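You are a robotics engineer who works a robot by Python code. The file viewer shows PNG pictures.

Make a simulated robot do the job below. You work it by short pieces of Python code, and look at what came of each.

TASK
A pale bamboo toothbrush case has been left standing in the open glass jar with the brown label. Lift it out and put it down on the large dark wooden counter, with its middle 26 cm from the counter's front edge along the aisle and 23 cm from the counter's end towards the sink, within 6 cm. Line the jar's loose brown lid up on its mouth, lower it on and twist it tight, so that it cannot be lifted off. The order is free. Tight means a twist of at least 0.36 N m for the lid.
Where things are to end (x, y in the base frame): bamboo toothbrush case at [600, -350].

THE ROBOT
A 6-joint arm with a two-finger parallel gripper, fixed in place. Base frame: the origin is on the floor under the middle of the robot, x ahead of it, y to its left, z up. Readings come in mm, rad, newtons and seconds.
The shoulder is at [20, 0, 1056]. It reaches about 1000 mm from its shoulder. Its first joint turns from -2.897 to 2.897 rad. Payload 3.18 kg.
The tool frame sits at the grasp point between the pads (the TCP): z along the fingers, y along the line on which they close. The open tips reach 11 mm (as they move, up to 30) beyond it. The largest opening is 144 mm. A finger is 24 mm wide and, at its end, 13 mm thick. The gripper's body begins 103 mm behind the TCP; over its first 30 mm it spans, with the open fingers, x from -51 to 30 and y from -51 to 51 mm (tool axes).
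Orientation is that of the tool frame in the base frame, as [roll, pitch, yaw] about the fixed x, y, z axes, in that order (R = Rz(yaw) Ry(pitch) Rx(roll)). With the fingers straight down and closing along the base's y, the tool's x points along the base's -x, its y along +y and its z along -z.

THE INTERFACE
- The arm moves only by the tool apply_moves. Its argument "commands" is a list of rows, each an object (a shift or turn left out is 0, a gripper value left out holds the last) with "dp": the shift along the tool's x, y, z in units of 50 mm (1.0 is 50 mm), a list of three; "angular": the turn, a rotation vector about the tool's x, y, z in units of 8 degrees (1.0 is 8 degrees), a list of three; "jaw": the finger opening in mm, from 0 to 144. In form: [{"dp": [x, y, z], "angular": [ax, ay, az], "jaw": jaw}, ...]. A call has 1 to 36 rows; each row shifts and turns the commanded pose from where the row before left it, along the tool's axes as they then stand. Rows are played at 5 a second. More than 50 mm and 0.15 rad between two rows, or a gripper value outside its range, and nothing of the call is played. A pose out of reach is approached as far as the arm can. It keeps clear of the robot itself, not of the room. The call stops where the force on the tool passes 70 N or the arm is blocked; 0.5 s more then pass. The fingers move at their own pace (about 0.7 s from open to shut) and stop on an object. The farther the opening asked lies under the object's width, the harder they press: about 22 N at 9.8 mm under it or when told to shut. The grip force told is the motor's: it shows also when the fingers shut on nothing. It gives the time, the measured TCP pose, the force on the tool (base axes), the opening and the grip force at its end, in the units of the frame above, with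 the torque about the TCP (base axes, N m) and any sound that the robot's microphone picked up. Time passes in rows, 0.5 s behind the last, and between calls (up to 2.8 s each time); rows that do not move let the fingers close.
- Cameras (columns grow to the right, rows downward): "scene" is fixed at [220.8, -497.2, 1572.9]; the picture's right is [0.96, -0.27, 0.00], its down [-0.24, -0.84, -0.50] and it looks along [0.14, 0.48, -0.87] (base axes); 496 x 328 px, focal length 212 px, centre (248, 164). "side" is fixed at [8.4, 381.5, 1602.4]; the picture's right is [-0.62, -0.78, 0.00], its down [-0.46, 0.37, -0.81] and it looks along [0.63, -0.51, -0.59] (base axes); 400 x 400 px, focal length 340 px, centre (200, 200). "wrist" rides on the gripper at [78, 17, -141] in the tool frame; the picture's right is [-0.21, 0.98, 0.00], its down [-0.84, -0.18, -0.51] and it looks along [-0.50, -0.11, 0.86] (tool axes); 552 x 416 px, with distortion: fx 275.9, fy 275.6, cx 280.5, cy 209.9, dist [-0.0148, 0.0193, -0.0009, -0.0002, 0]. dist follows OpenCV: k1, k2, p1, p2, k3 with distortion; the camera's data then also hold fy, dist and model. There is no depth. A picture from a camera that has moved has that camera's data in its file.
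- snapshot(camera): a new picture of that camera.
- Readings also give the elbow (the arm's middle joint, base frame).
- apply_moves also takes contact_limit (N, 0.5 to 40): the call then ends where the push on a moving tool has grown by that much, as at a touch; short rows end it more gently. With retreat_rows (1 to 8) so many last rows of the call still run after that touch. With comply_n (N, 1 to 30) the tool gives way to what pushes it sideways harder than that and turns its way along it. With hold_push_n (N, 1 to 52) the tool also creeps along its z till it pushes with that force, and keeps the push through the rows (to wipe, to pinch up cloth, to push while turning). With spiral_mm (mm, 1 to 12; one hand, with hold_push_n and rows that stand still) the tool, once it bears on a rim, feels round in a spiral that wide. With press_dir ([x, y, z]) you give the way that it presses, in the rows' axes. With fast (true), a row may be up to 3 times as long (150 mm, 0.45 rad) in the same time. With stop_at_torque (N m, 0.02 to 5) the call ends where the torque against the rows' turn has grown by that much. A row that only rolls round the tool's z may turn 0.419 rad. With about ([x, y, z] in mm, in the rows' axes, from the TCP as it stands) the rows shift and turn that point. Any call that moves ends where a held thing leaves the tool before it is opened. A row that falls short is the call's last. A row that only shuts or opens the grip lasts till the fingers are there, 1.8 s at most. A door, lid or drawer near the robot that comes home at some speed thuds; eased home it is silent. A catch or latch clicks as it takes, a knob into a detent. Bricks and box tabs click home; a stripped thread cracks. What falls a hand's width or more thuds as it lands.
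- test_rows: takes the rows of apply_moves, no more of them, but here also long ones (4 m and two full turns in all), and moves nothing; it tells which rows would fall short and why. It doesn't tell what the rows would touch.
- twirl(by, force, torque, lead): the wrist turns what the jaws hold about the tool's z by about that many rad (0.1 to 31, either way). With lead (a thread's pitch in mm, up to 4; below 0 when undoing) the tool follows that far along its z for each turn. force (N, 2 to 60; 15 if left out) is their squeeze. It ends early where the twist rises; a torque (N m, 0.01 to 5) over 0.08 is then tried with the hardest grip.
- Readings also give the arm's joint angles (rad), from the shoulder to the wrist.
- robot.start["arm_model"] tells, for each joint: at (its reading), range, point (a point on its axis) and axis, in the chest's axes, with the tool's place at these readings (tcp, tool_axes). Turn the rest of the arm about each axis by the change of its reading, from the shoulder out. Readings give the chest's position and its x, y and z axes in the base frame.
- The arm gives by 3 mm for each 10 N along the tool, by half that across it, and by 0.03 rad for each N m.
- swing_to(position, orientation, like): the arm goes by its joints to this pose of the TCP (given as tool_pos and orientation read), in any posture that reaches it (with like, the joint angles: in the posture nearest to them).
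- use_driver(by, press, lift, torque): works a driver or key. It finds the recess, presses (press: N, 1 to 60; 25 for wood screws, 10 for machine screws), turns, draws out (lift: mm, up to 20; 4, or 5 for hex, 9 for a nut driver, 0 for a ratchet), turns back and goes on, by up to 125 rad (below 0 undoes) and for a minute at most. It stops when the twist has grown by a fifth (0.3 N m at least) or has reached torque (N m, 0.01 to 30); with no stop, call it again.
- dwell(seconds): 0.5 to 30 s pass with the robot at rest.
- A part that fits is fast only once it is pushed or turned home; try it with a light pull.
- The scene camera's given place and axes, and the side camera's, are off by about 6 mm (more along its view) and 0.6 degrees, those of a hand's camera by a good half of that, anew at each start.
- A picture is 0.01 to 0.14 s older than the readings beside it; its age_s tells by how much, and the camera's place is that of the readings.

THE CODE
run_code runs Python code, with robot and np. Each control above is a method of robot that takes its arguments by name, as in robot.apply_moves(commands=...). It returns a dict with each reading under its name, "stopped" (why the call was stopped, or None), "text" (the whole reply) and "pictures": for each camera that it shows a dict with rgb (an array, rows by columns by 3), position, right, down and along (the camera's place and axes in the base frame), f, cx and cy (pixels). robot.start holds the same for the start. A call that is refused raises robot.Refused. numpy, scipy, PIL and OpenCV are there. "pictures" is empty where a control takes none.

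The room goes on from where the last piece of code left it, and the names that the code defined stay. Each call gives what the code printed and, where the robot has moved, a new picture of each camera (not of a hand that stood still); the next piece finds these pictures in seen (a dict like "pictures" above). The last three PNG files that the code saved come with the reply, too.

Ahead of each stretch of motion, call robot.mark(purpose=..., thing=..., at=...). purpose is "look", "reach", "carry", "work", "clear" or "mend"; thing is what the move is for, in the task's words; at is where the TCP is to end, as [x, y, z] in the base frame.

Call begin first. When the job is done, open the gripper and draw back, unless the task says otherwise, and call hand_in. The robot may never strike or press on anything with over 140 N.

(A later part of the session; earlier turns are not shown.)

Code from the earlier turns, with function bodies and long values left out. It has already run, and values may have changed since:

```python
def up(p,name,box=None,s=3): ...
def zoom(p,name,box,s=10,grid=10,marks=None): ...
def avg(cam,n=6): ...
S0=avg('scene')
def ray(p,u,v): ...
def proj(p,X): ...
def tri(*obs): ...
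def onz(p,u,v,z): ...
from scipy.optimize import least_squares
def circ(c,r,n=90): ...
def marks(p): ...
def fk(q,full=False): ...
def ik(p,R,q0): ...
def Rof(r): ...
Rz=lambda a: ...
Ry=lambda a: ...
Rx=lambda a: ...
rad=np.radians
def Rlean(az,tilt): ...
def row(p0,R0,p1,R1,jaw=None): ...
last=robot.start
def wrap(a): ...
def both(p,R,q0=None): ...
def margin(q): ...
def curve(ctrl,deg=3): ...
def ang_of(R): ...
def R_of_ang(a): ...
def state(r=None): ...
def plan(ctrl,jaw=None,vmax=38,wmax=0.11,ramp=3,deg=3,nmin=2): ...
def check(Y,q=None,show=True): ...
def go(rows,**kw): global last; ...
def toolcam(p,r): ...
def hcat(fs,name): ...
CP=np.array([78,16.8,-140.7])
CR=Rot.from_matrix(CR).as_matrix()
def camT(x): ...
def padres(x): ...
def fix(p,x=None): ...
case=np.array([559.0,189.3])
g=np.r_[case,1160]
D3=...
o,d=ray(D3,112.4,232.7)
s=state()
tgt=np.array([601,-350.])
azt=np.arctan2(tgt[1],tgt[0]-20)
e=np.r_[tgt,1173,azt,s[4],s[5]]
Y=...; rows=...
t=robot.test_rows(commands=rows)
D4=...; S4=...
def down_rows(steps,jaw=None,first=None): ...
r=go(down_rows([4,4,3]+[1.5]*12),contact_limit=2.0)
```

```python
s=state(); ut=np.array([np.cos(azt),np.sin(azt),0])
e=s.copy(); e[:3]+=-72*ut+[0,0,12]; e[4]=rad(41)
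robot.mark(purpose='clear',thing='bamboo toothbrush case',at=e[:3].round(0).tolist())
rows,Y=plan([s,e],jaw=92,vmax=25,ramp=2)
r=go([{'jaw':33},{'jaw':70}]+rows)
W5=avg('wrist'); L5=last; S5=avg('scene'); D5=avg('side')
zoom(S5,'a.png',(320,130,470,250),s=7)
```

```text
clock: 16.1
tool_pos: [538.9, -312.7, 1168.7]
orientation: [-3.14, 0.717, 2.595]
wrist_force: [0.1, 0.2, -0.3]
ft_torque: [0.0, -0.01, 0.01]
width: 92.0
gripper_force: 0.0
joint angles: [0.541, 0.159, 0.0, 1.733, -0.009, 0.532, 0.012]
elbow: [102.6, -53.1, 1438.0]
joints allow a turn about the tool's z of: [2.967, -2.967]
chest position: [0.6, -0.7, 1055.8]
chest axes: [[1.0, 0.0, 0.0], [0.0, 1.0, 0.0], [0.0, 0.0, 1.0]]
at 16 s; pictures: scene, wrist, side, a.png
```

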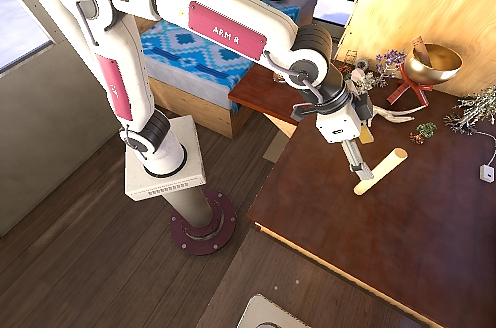

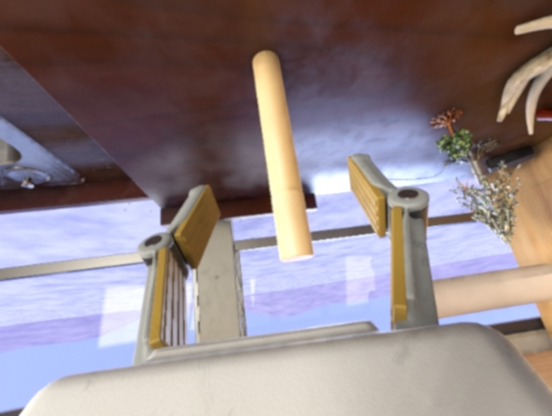

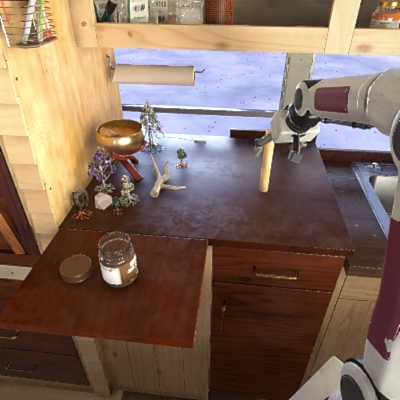

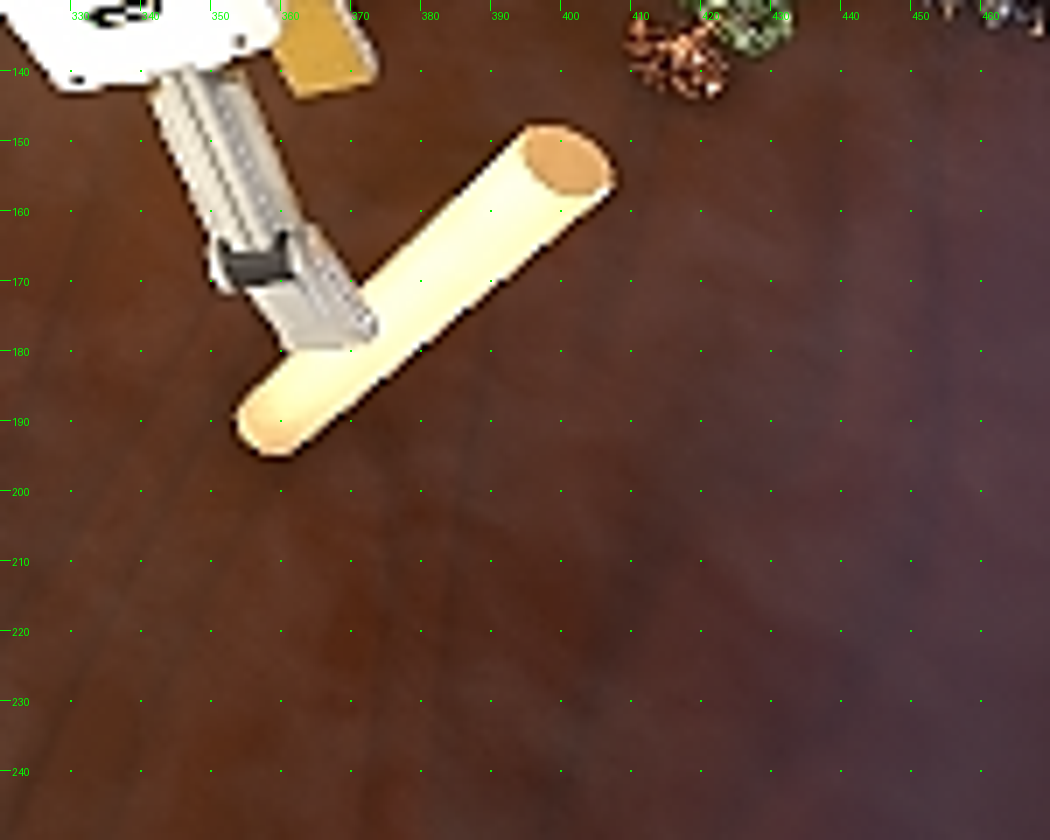

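```python
s=state(); e=np.array([556,184,1158,rad(23),rad(28),0])
rows,Y=plan([s,[525,-120,1172,rad(-10),rad(35),0],[520,100,1165,rad(14),rad(30),0],e],jaw=92,vmax=42,ramp=3)
check(Y); t=robot.test_rows(commands=rows); print(t['text'])
if 'every row is in reach' in t['text']:
    robot.mark(purpose='reach',thing='brown lid',at=e[:3].round(0).tolist())
    r=go(rows); print(state())
    W6=avg('wrist'); L6=last; F6=fix(W6); S6=avg('scene'); D6=avg('side')
    zoom(W6,'c.png',(170,30,420,260),s=5,grid=10,marks=[(proj(F6,circ([*case,1089],35)),(0,255,255)),(proj(F6,circ([637,266,998],36)),(255,0,255))])
    zoom(D6,'b.png',(50,130,220,300),s=6)
```

```text
[ 539. -313. 1169.] [-31.3  41.1  -0.1] [ 0.54  0.16  1.73 -0.01  0.53  0.02] m 0.43 
[ 538. -305. 1169.] [-30.4  40.8  -0.1] [ 0.53  0.15  1.74 -0.    0.54  0.  ] m 0.42 
[ 537. -283. 1169.] [-28.   40.1  -0.1] [ 0.5   0.12  1.77  0.02  0.55 -0.03] m 0.41 
[ 535. -247. 1169.] [-24.1  39.1  -0.1] [ 0.46  0.09  1.8   0.04  0.57 -0.07] m 0.39 
[ 532. -206. 1170.] [-19.6  37.9  -0.1] [ 0.4   0.05  1.84  0.06  0.6  -0.1 ] m 0.36 
[ 531. -165. 1169.] [-15.1  36.7  -0. ] [ 0.33  0.02  1.86  0.07  0.62 -0.11] m 0.34 
[ 529. -124. 1169.] [-10.6  35.6  -0. ] [ 0.26 -0.    1.88  0.07  0.65 -0.12] m 0.31 
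[ 529.  -83. 1168.] [-6.1 34.5 -0. ] [ 0.19 -0.02  1.89  0.07  0.67 -0.12] m 0.29 
[ 529.  -42. 1168.] [-1.6 33.5 -0. ] [ 0.11 -0.02  1.88  0.07  0.7  -0.12] m 0.26 
[ 529.   -2. 1167.] [ 2.9 32.5 -0. ] [ 0.02 -0.01  1.87  0.06  0.72 -0.11] m 0.24 
[ 531.   39. 1165.] [ 7.3 31.4 -0. ] [-0.06  0.    1.85  0.05  0.74 -0.1 ] m 0.22 
[ 534.   80. 1164.] [11.8 30.5 -0. ] [-0.14  0.03  1.81  0.05  0.77 -0.1 ] m 0.19 
[ 539.  121. 1162.] [16.2 29.5 -0. ] [-0.21  0.08  1.76  0.05  0.79 -0.1 ] m 0.17 
[ 547.  156. 1160.] [19.9 28.7 -0. ] [-0.27  0.12  1.7   0.05  0.82 -0.11] m 0.14 
[ 553.  176. 1159.] [22.2 28.2 -0. ] [-0.3   0.16  1.66  0.06  0.83 -0.11] m 0.13 
[ 556.  184. 1158.] [23. 28.  0.] [-0.31  0.18  1.64  0.06  0.84 -0.12] m 0.12 
every row is in reach
clock: 19.7
tool_pos: [553.6, 184.0, 1159.2]
orientation: [3.137, 0.484, -2.735]
wrist_force: [0.6, 0.1, 0.6]
ft_torque: [-0.05, 0.02, 0.04]
width: 92.0
gripper_force: 0.1
joint angles: [-0.309, 0.173, 0.0, 1.637, 0.065, 0.852, -0.127]
elbow: [119.8, 33.6, 1436.0]
joints allow a turn about the tool's z of: [3.142, -2.793]
chest position: [0.6, -0.7, 1055.8]
chest axes: [[1.0, 0.0, 0.0], [0.0, 1.0, 0.0], [0.0, 0.0, 1.0]]
[ 553.6    184.    1159.2      0.407    0.484    0.005]
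at 20 s; pictures: scene, wrist, side, c.png, b.png
```

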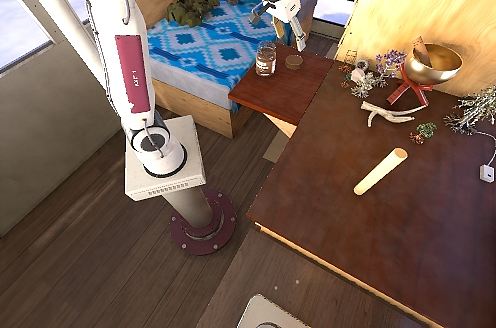

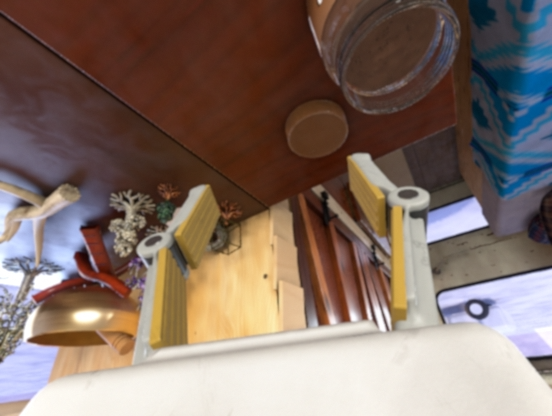

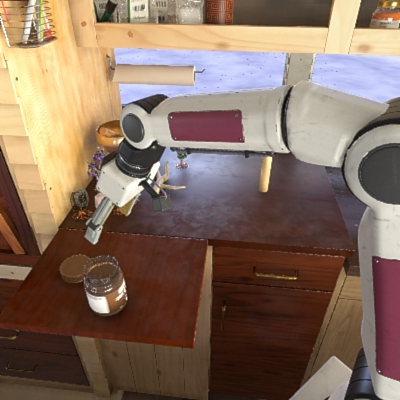

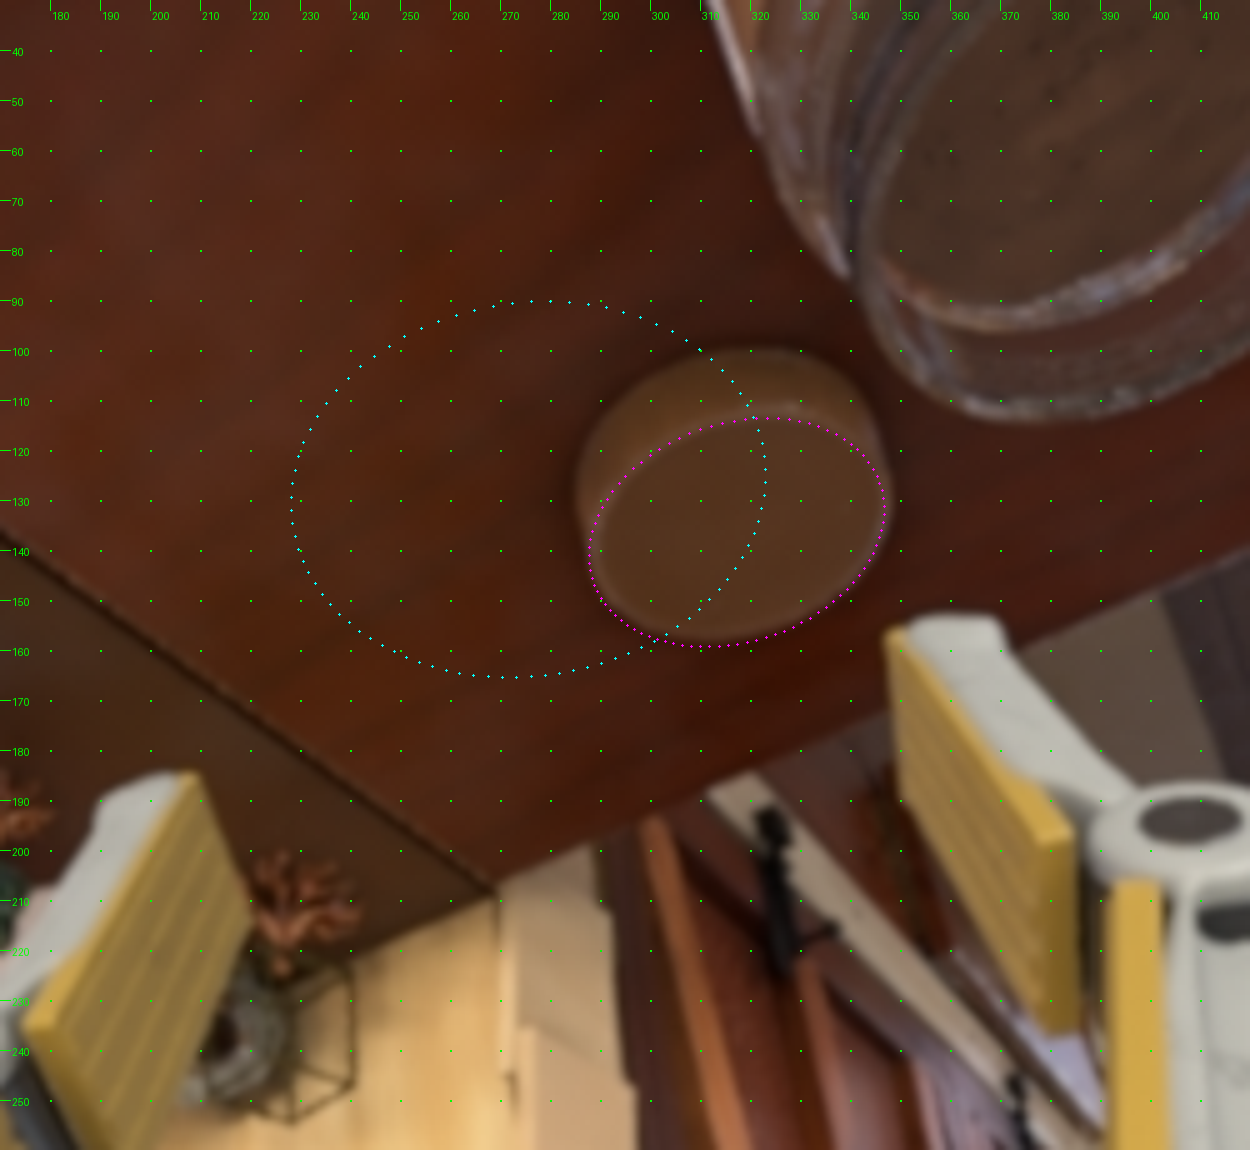

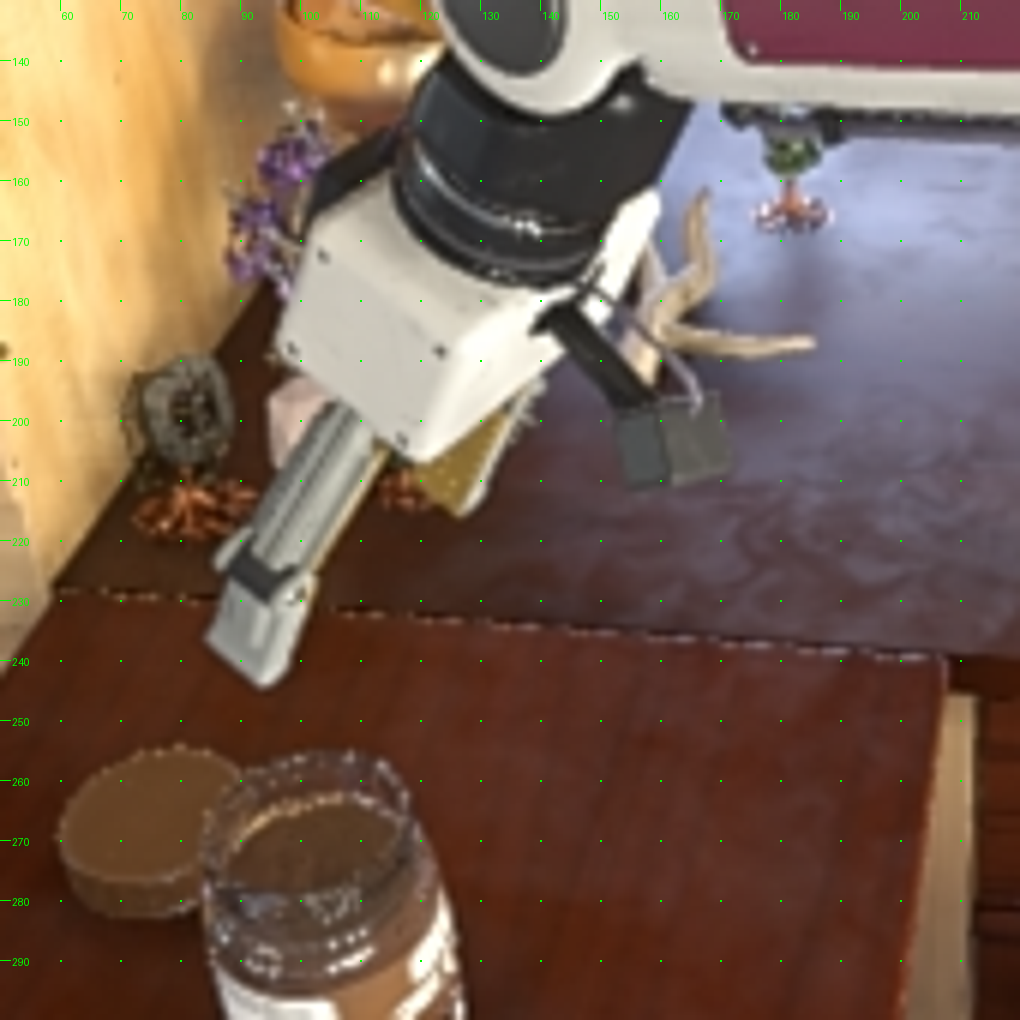

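```python
zoom(W6,'c.png',(270,0,480,170),s=7,grid=10)
zoom(S6,'a1.png',(240,25,320,95),s=9); zoom(S0,'a2.png',(240,25,320,95),s=9); hcat(['a1.png','a2.png'],'a.png')
zoom(D6,'b1.png',(50,220,150,330),s=8); zoom(D5,'b2.png',(50,220,150,330),s=8); hcat(['b1.png','b2.png'],'b.png')
print(onz(D6,101,266.5,1088),onz(D5,114.3,242.2,1088),onz(F6,400,56,1089))
```

```text
[ 509.22   238.886 1088.   ] [ 557.711  184.322 1088.   ] [ 491.108  250.892 1089.   ]
at 20 s; pictures: c.png, a.png, b.png
```

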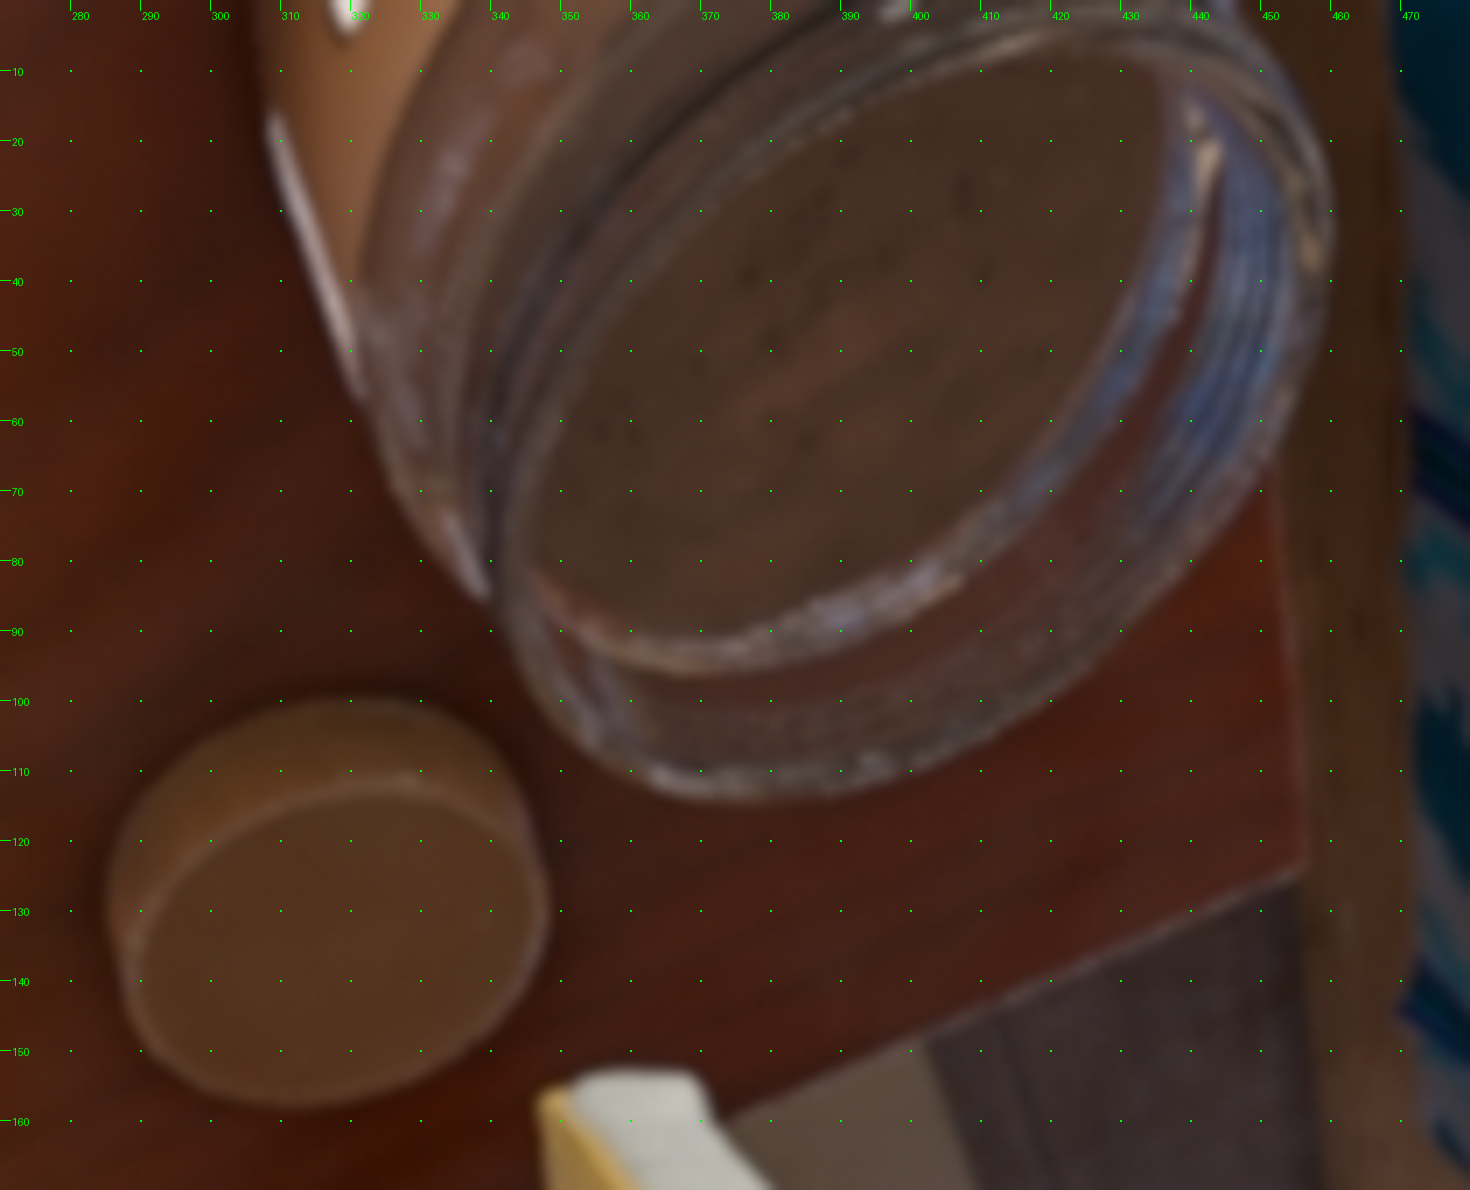

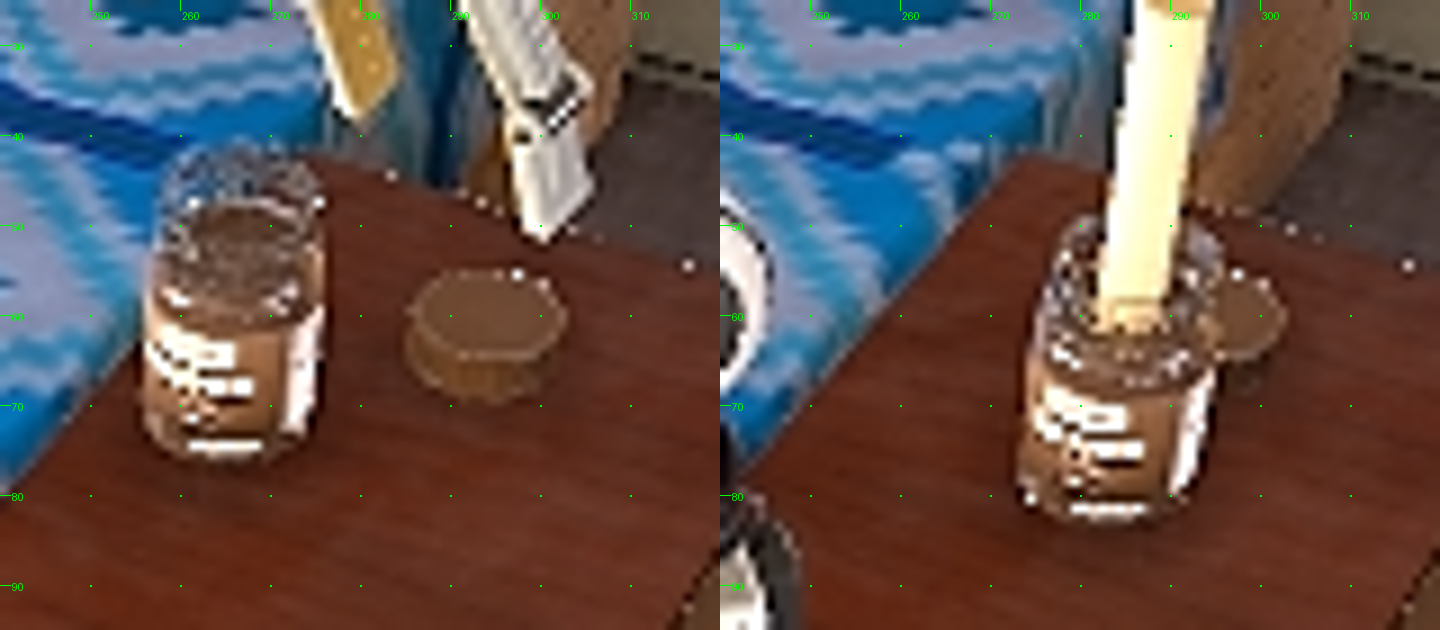

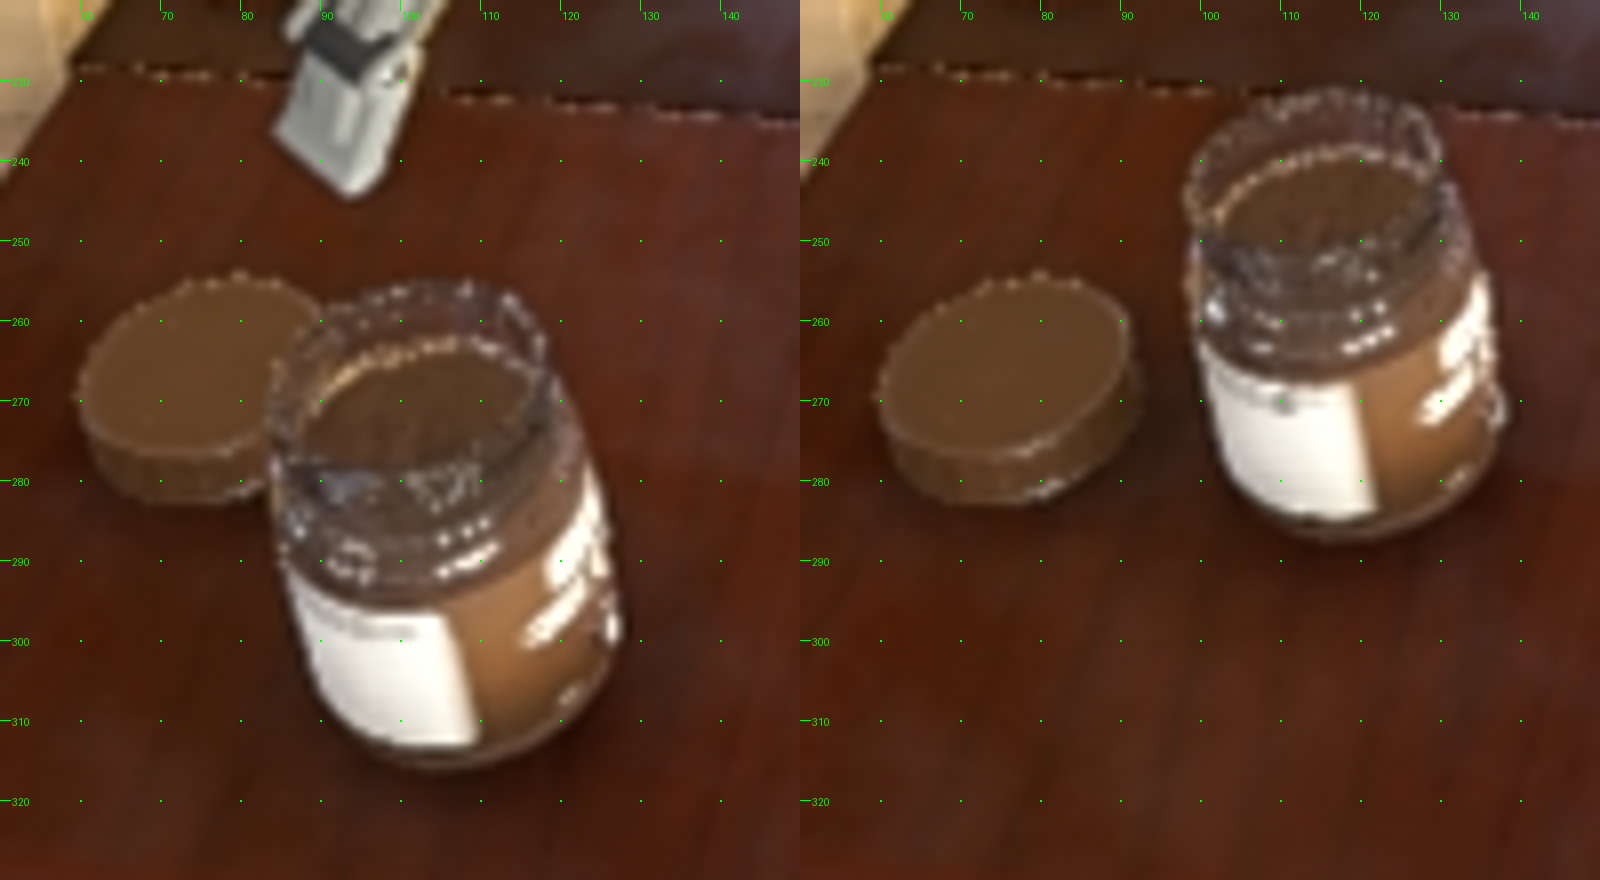

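```python
def z2p(pts,box,s): return np.array(pts,float)/s+np.array(box[:2])
rim6=z2p([(497,600),(520,675),(570,738),(650,783),(760,802),(880,786),(1000,738),(1100,667),(1200,563),(1275,440),(1322,320),(1335,235),(1322,150),(1285,80)],(270,0),7)
rim6in=z2p([(535,520),(555,420),(620,305),(700,215),(800,137),(900,88),(1000,57),(1100,52),(1180,75)],(270,0),7)
def fitc(X):
    s=least_squares(lambda c:np.hypot(X[:,0]-c[0],X[:,1]-c[1])-c[2],[*X[:,:2].mean(0),35]); return s.x,s.fun.std()
for z in(1080,1085,1089,1093):
    print(z,fitc(np.array([onz(F6,*p,z) for p in rim6])),fitc(np.array([onz(F6,*p,z) for p in rim6in])))
print(onz(S6,266.5,46.5,1088),onz(S0,286,54,1088),F6['position'])
lid6=z2p([(122,965),(135,1030),(190,1085),(300,1107),(420,1083),(510,1015),(548,920),(525,840),(470,793),(390,778),(290,797),(200,842),(145,900)],(270,0),7)
lid6b=z2p([(106,900),(125,820),(180,757),(260,712),(360,697),(440,713),(500,760)],(270,0),7)
for z in(996,999,1002): print(z,fitc(np.array([onz(F6,*p,z) for p in lid6])))
for z in(976,979,982): print(z,fitc(np.array([onz(F6,*p,z) for p in lid6b])))
```

```text
1080 (array([502.07 , 260.036,  37.013]), np.float64(0.43170161102807847)) (array([501.829, 259.032,  33.479]), np.float64(0.1972668972686427))
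1085 (array([499.783, 256.621,  35.911]), np.float64(0.4188582197788883)) (array([499.549, 255.647,  32.483]), np.float64(0.19139808446505396))
1089 (array([497.953, 253.888,  35.031]), np.float64(0.40858350677954786)) (array([497.725, 252.938,  31.686]), np.float64(0.18670303422217638))
1093 (array([496.124, 251.156,  34.15 ]), np.float64(0.3983087937801982)) (array([495.901, 250.23 ,  30.889]), np.float64(0.18200798397929788))
[ 507.728  250.652 1088.   ] [ 562.974  185.806 1088.   ] [ 425.193  145.235 1248.064]
996 (array([636.312, 267.175,  37.266]), np.float64(0.4408545737469091))
999 (array([633.799, 265.724,  36.822]), np.float64(0.4356076316484744))
1002 (array([631.286, 264.273,  36.379]), np.float64(0.43036068955001705))
976 (array([635.838, 266.378,  37.621]), np.float64(0.1668062625531495))
979 (array([633.515, 265.042,  37.206]), np.float64(0.1649669184626305))
982 (array([631.193, 263.706,  36.791]), np.float64(0.16312757437214442))
at 20 s; pictures: none, as the robot has not moved
```

```python
W7=avg('wrist'); F7=fix(W7); S7=avg('scene'); D7=avg('side')
print(robot.snapshot(camera='side')['text'])
for a,b in((W6,W7),(S6,S7),(D6,D7)): print(np.abs(a['rgb']-b['rgb']).mean(),np.abs(a['rgb']-b['rgb']).max())
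def jm(p,c): return [(proj(p,circ([*c,1089],34.5)),(0,255,255)),(proj(p,circ([*c,982],41)),(0,255,0))]
zoom(W7,'c.png',(270,0,520,170),s=6,grid=10,marks=jm(F7,[498,253.3]))
zoom(D7,'b1.png',(50,220,150,340),s=8,marks=jm(D7,[498-1.3,253.3-5])); zoom(D5,'b2.png',(50,220,150,340),s=8,marks=jm(D5,[557.7,184.3])); hcat(['b1.png','b2.png'],'b.png')
zoom(S7,'a.png',(220,25,320,115),s=9,marks=jm(S7,[502,250]))
```

```text
taken
1.2105288751858045 6.333333333333314
0.35289497552233595 2.3333333333333357
0.35120486111111104 2.1666666666666643
at 20 s; pictures: c.png, b.png, a.png
```

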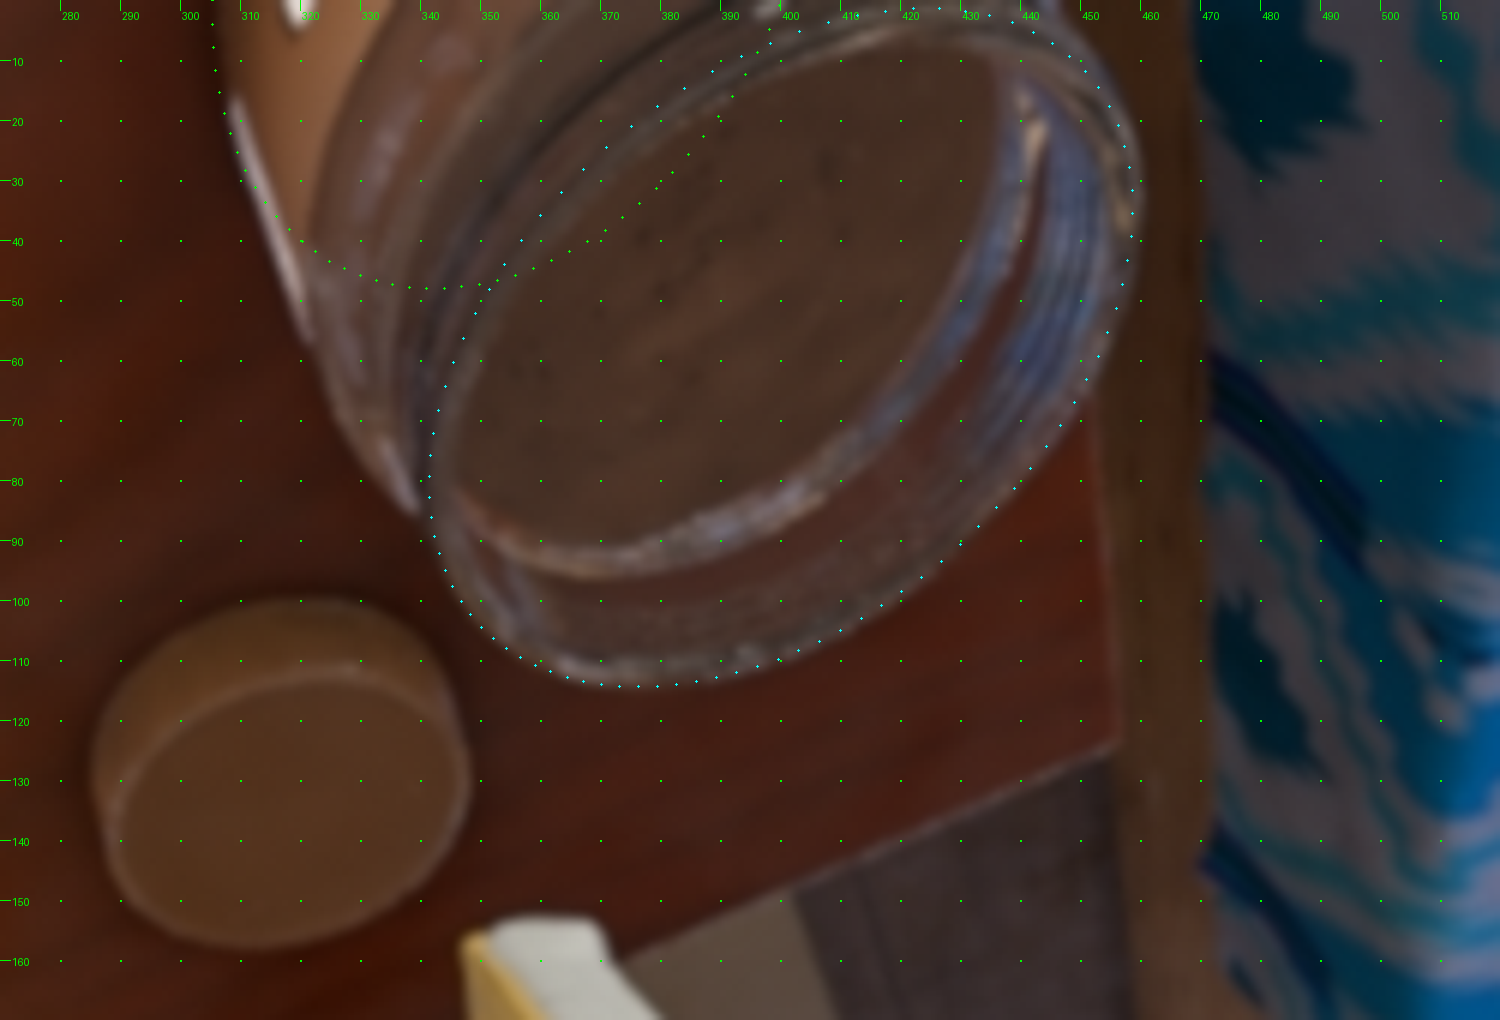

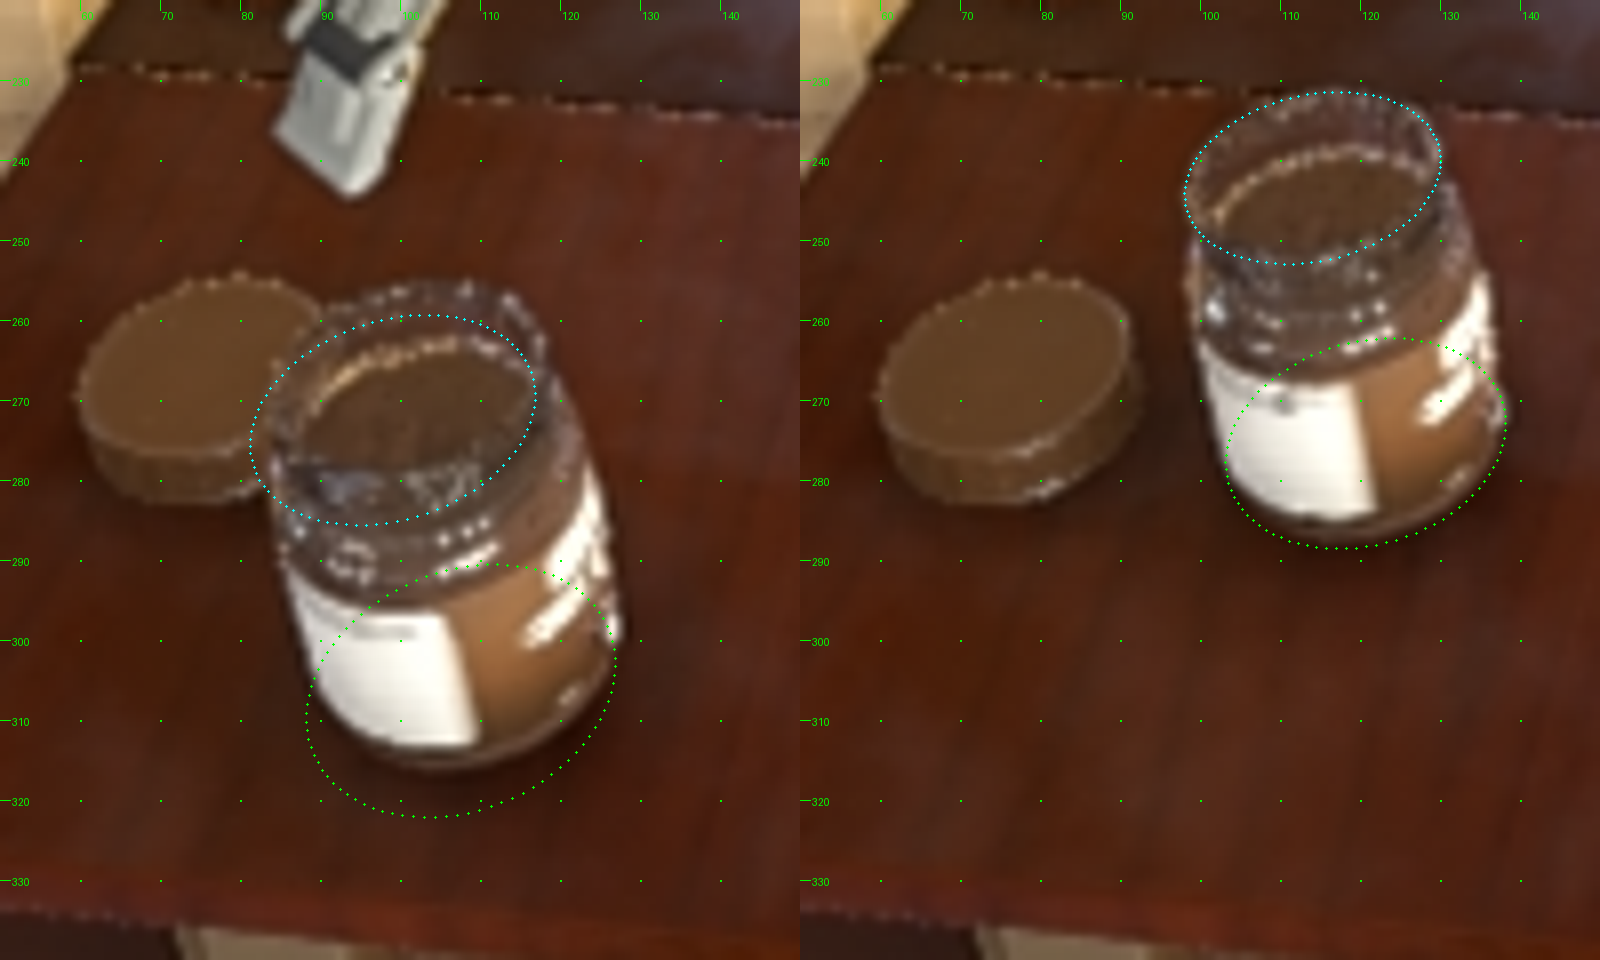

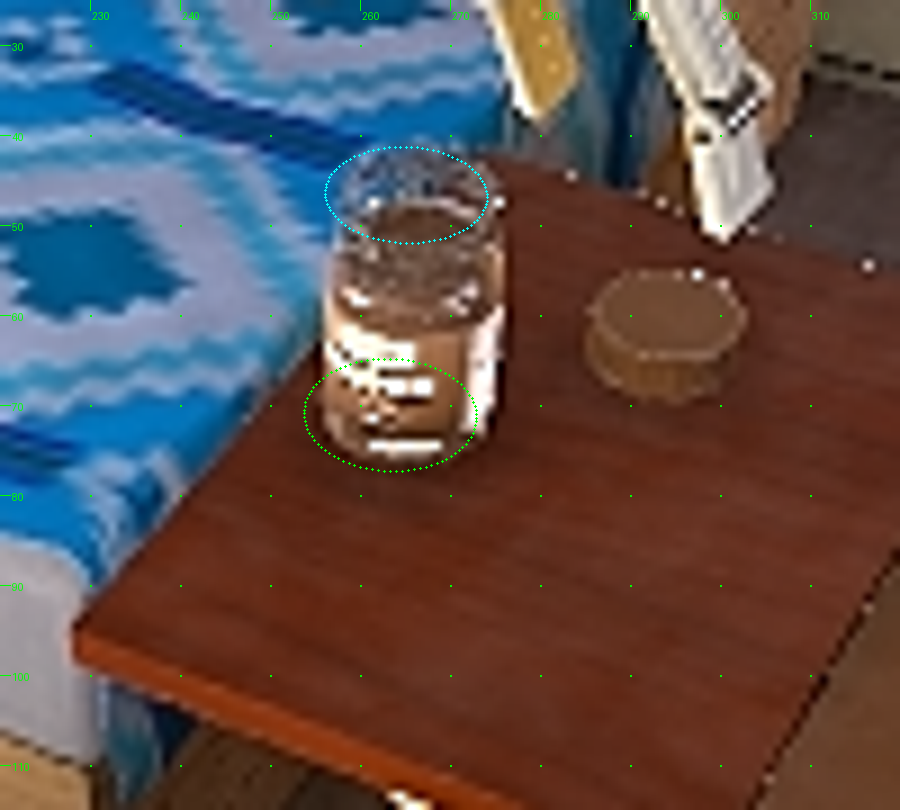

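```python
print([p['age_s'] for p in(W6,S6,D6,W7,S7,D7)])
last=robot.dwell(seconds=1.0); print(last['text'])
W7=avg('wrist'); F7=fix(W7); S7=avg('scene'); D7=avg('side'); L7=last
for a,b in((W6,W7),(S6,S7),(D6,D7)): print(np.abs(a['rgb']-b['rgb']).mean(),np.abs(a['rgb']-b['rgb']).max())
zoom(W7,'c.png',(270,0,520,170),s=6,grid=10,marks=jm(F7,[498,253.3]))
zoom(D7,'b.png',(50,220,150,340),s=8,marks=jm(D7,[498-1.3,253.3-5]))
zoom(S7,'a.png',(220,25,320,115),s=9,marks=jm(S7,[502,250]))
```

```text
[0.03, 0.067, 0.094, 0.03, 0.067, 0.094]
clock: 20.8
tool_pos: [553.9, 183.7, 1159.2]
orientation: [3.135, 0.484, -2.735]
wrist_force: [0.4, 0.4, 0.7]
mean force: [0.09, 0.0, -0.1]
ft_torque: [-0.02, 0.0, 0.0]
width: 92.0
gripper_force: 0.0
joint angles: [-0.307, 0.173, 0.0, 1.639, 0.066, 0.85, -0.131]
elbow: [119.8, 33.6, 1436.0]
chest position: [0.6, -0.7, 1055.8]
chest axes: [[1.0, 0.0, 0.0], [0.0, 1.0, 0.0], [0.0, 0.0, 1.0]]
3.9007421536293823 55.16666666666666
0.7017686205087859 249.33333333333334
1.3434756944444444 215.0
at 21 s; pictures: scene, wrist, side, c.png, b.png, a.png
```

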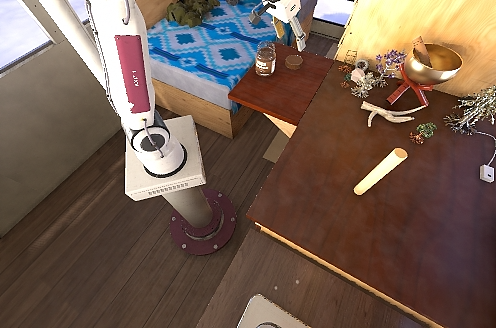

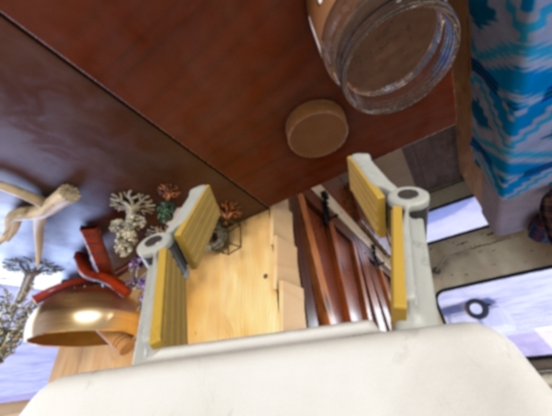

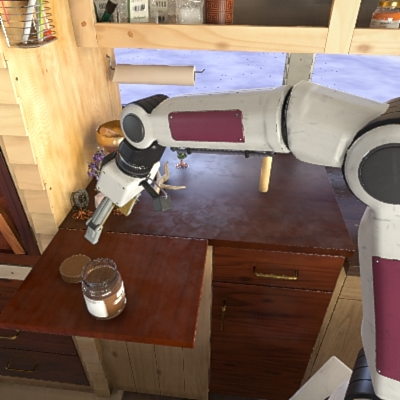

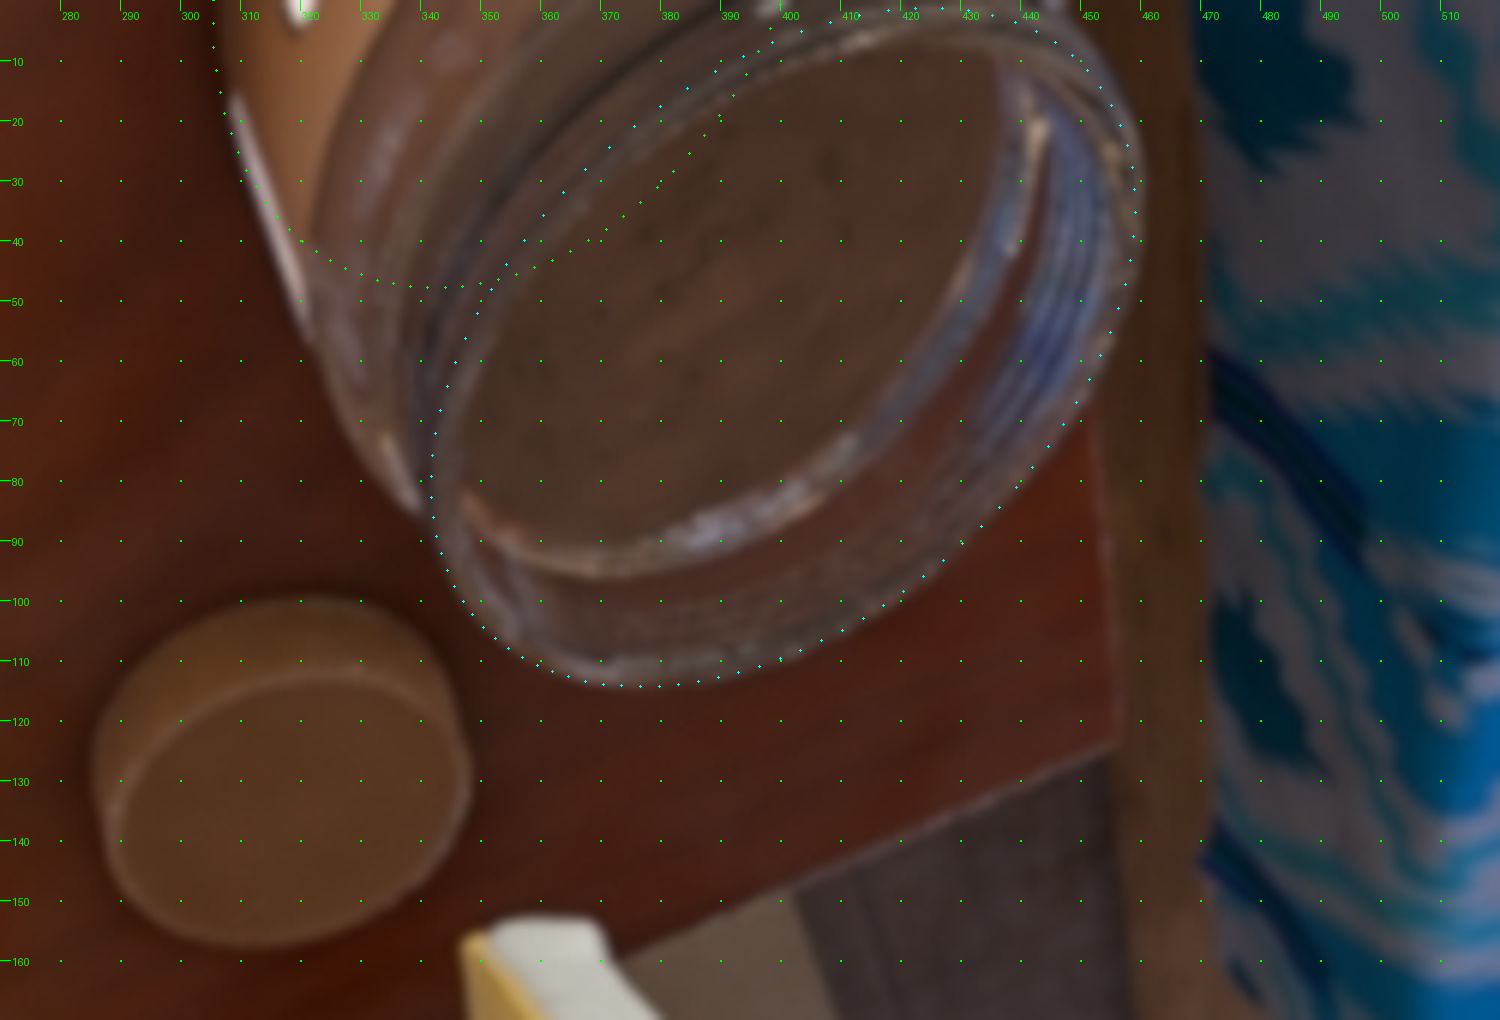

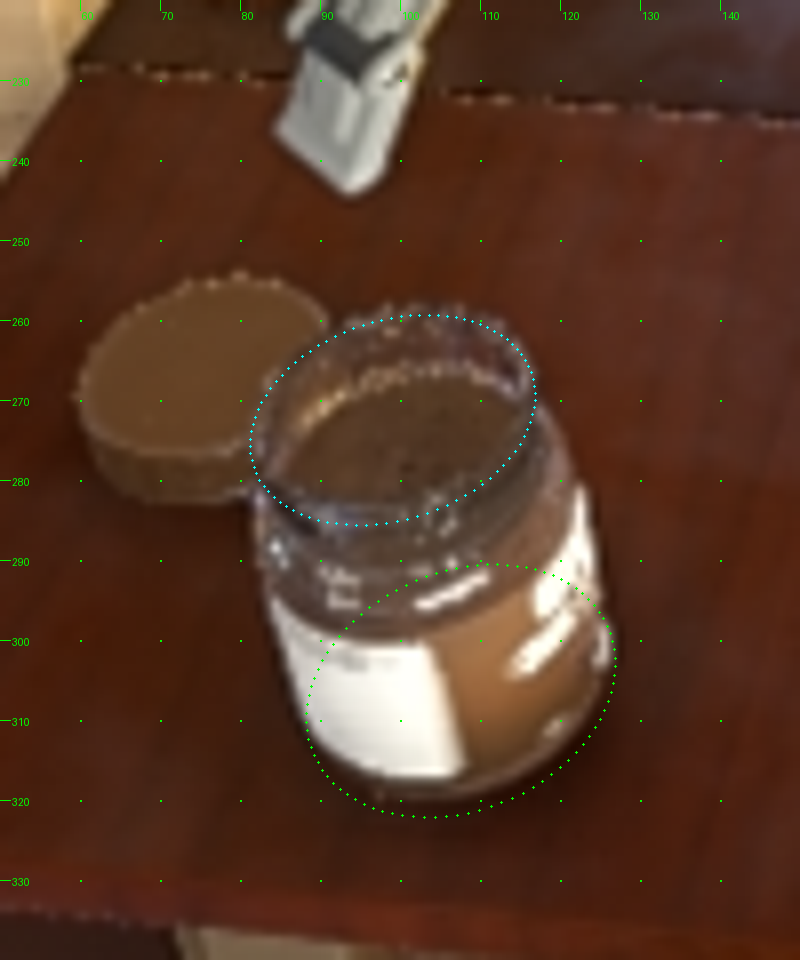

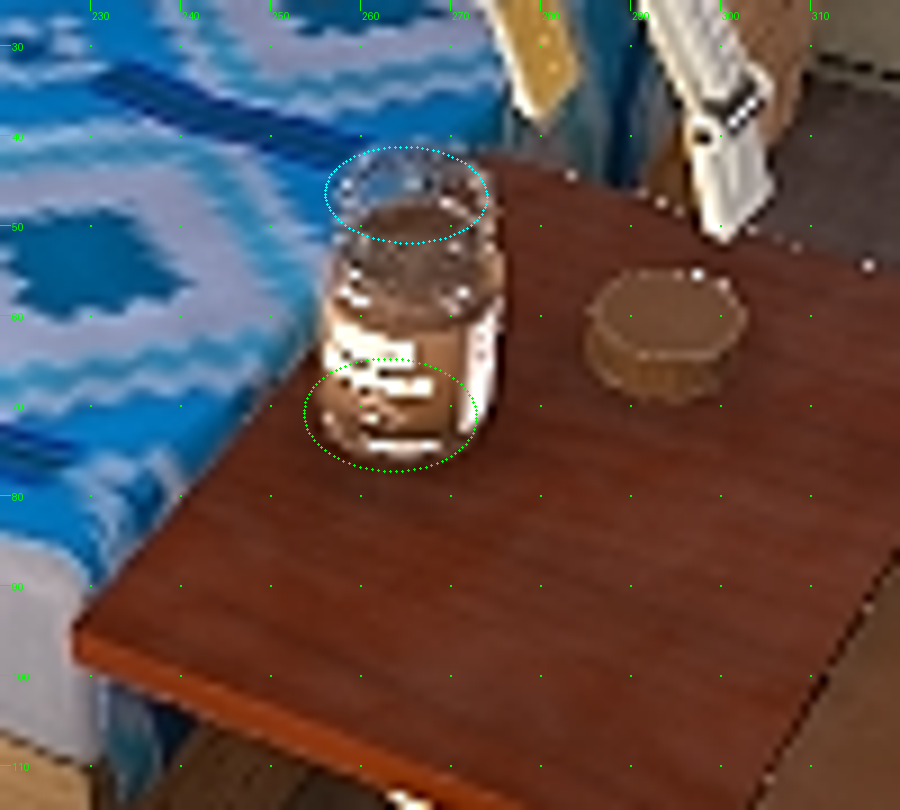

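```python
jar=np.array([499,253.3]); lid=np.array([634,265.7]); ZT=979.5; ZR=1089
azj=np.arctan2(jar[1],jar[0]-20); print(np.degrees(azj))
for t in(28,30,33,36,40,45):
  for z in (1105,1122,1135):
    ok=[a for a in range(0,70,2) if both([*(jar-8*np.array([np.cos(azj+rad(a)),np.sin(azj+rad(a))])),z],Rlean(azj+rad(a),rad(t)))[0][5]<0.935]
    print(t,z,max(ok) if ok else None,end=' | ')
  print(both([*jar,1105],Rlean(azj,rad(t)))[0][5])
def handpts(w):
    P=[]
    for sy in(-1,1):
        for x in(-13,0,13):
            for z,y0,y1 in[(29,w/2,w/2+13),(0,w/2,w/2+16),(-25,w/2,w/2+20),(-38,w/2,w/2+24),(-55,w/2-6,(w/2+24)*.74+45*.26),(-70,w/2-12,(w/2+24)*.5+22),(-87,w/2-16,(w/2+24)*.25+34)]:
                P+=[(x,sy*y0,z),(x,sy*y1,z)]
    for x in(-51,-30,0,30):
        for y in np.linspace(-51,51,7):
            for z in(-103,-120,-140,-165): P.append((x,y,z))
    for a in(-16,16):
        for b in(-16,16):
            for c in(2,-30): P.append(tuple(CP+CR@np.array([a,b,c])))
    return np.array(P,float)
def clear(y,w):
    X=handpts(w)@R_of_ang(y[3:]).T+y[:3]; d=np.hypot(*(X[:,:2]-jar).T)
    c=np.minimum(np.hypot(np.maximum(d-41,0),np.maximum(X[:,2]-1066,0)),np.hypot(np.maximum(d-35,0),np.maximum(X[:,2]-ZR,0)))
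    return c.min().round(1)
TIP=28.8
def grip_pose(c,zlow,az,t,fw=6):
    # lowest pad corner at height zlow, fw mm behind the lid's axis
    R=Rlean(az,t); u=np.array([np.cos(az),np.sin(az),0])
    return np.r_[np.r_[c,zlow]-fw*u-R@np.array([11.7,0,TIP]),az,t,0]
for t in (30,33):
  for a in(55,60,65,70):
    y=grip_pose(lid,ZT+2,rad(a),rad(t)); print(t,a,y[:3],clear(y,90),both(y[:3],R_of_ang(y[3:]))[0])
X=handpts(92)@Rof(last).T+np.array(last['tool_pos'])
zoom(D7,'b.png',(60,120,200,260),s=7,marks=[(proj(D7,X),(255,0,0))])
```

```text
27.870334699773334
28 1105 40 | 28 1122 36 | 28 1135 34 | 0.6684470646125851
30 1105 42 | 30 1122 38 | 30 1135 36 | 0.6150633904785363
33 1105 44 | 33 1122 42 | 33 1135 38 | 0.5341320619815209
36 1105 46 | 36 1122 44 | 36 1135 42 | 0.45206545556539357
40 1105 46 | 40 1122 44 | 40 1135 42 | 0.34066048218067335
45 1105 46 | 45 1122 46 | 45 1135 44 | 0.19778640726424346
30 55 [ 628.111  257.289 1012.292] 15.1 [-0.272  0.551  0.     1.521  0.506  0.715 -1.015]
30 60 [ 628.866  256.808 1012.292] 15.2 [-0.255  0.572  0.     1.485  0.534  0.774 -1.12 ]
30 65 [ 629.661  256.394 1012.292] 14.5 [-0.241  0.595  0.     1.444  0.553  0.836 -1.215]
30 70 [ 630.488  256.052 1012.292] 15.3 [-0.228  0.621  0.     1.397  0.564  0.901 -1.3  ]
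33 55 [ 627.19   255.974 1012.026] 12.6 [-0.256  0.534  0.     1.575  0.608  0.665 -1.12 ]
33 60 [ 628.063  255.418 1012.026] 13.3 [-0.238  0.557  0.     1.536  0.631  0.732 -1.219]
33 65 [ 628.982  254.939 1012.026] 13.1 [-0.222  0.582  0.     1.491  0.643  0.801 -1.307]
33 70 [ 629.939  254.543 1012.026] 14.5 [-0.208  0.61   0.     1.441  0.648  0.872 -1.385]
at 21 s; pictures: b.png
```

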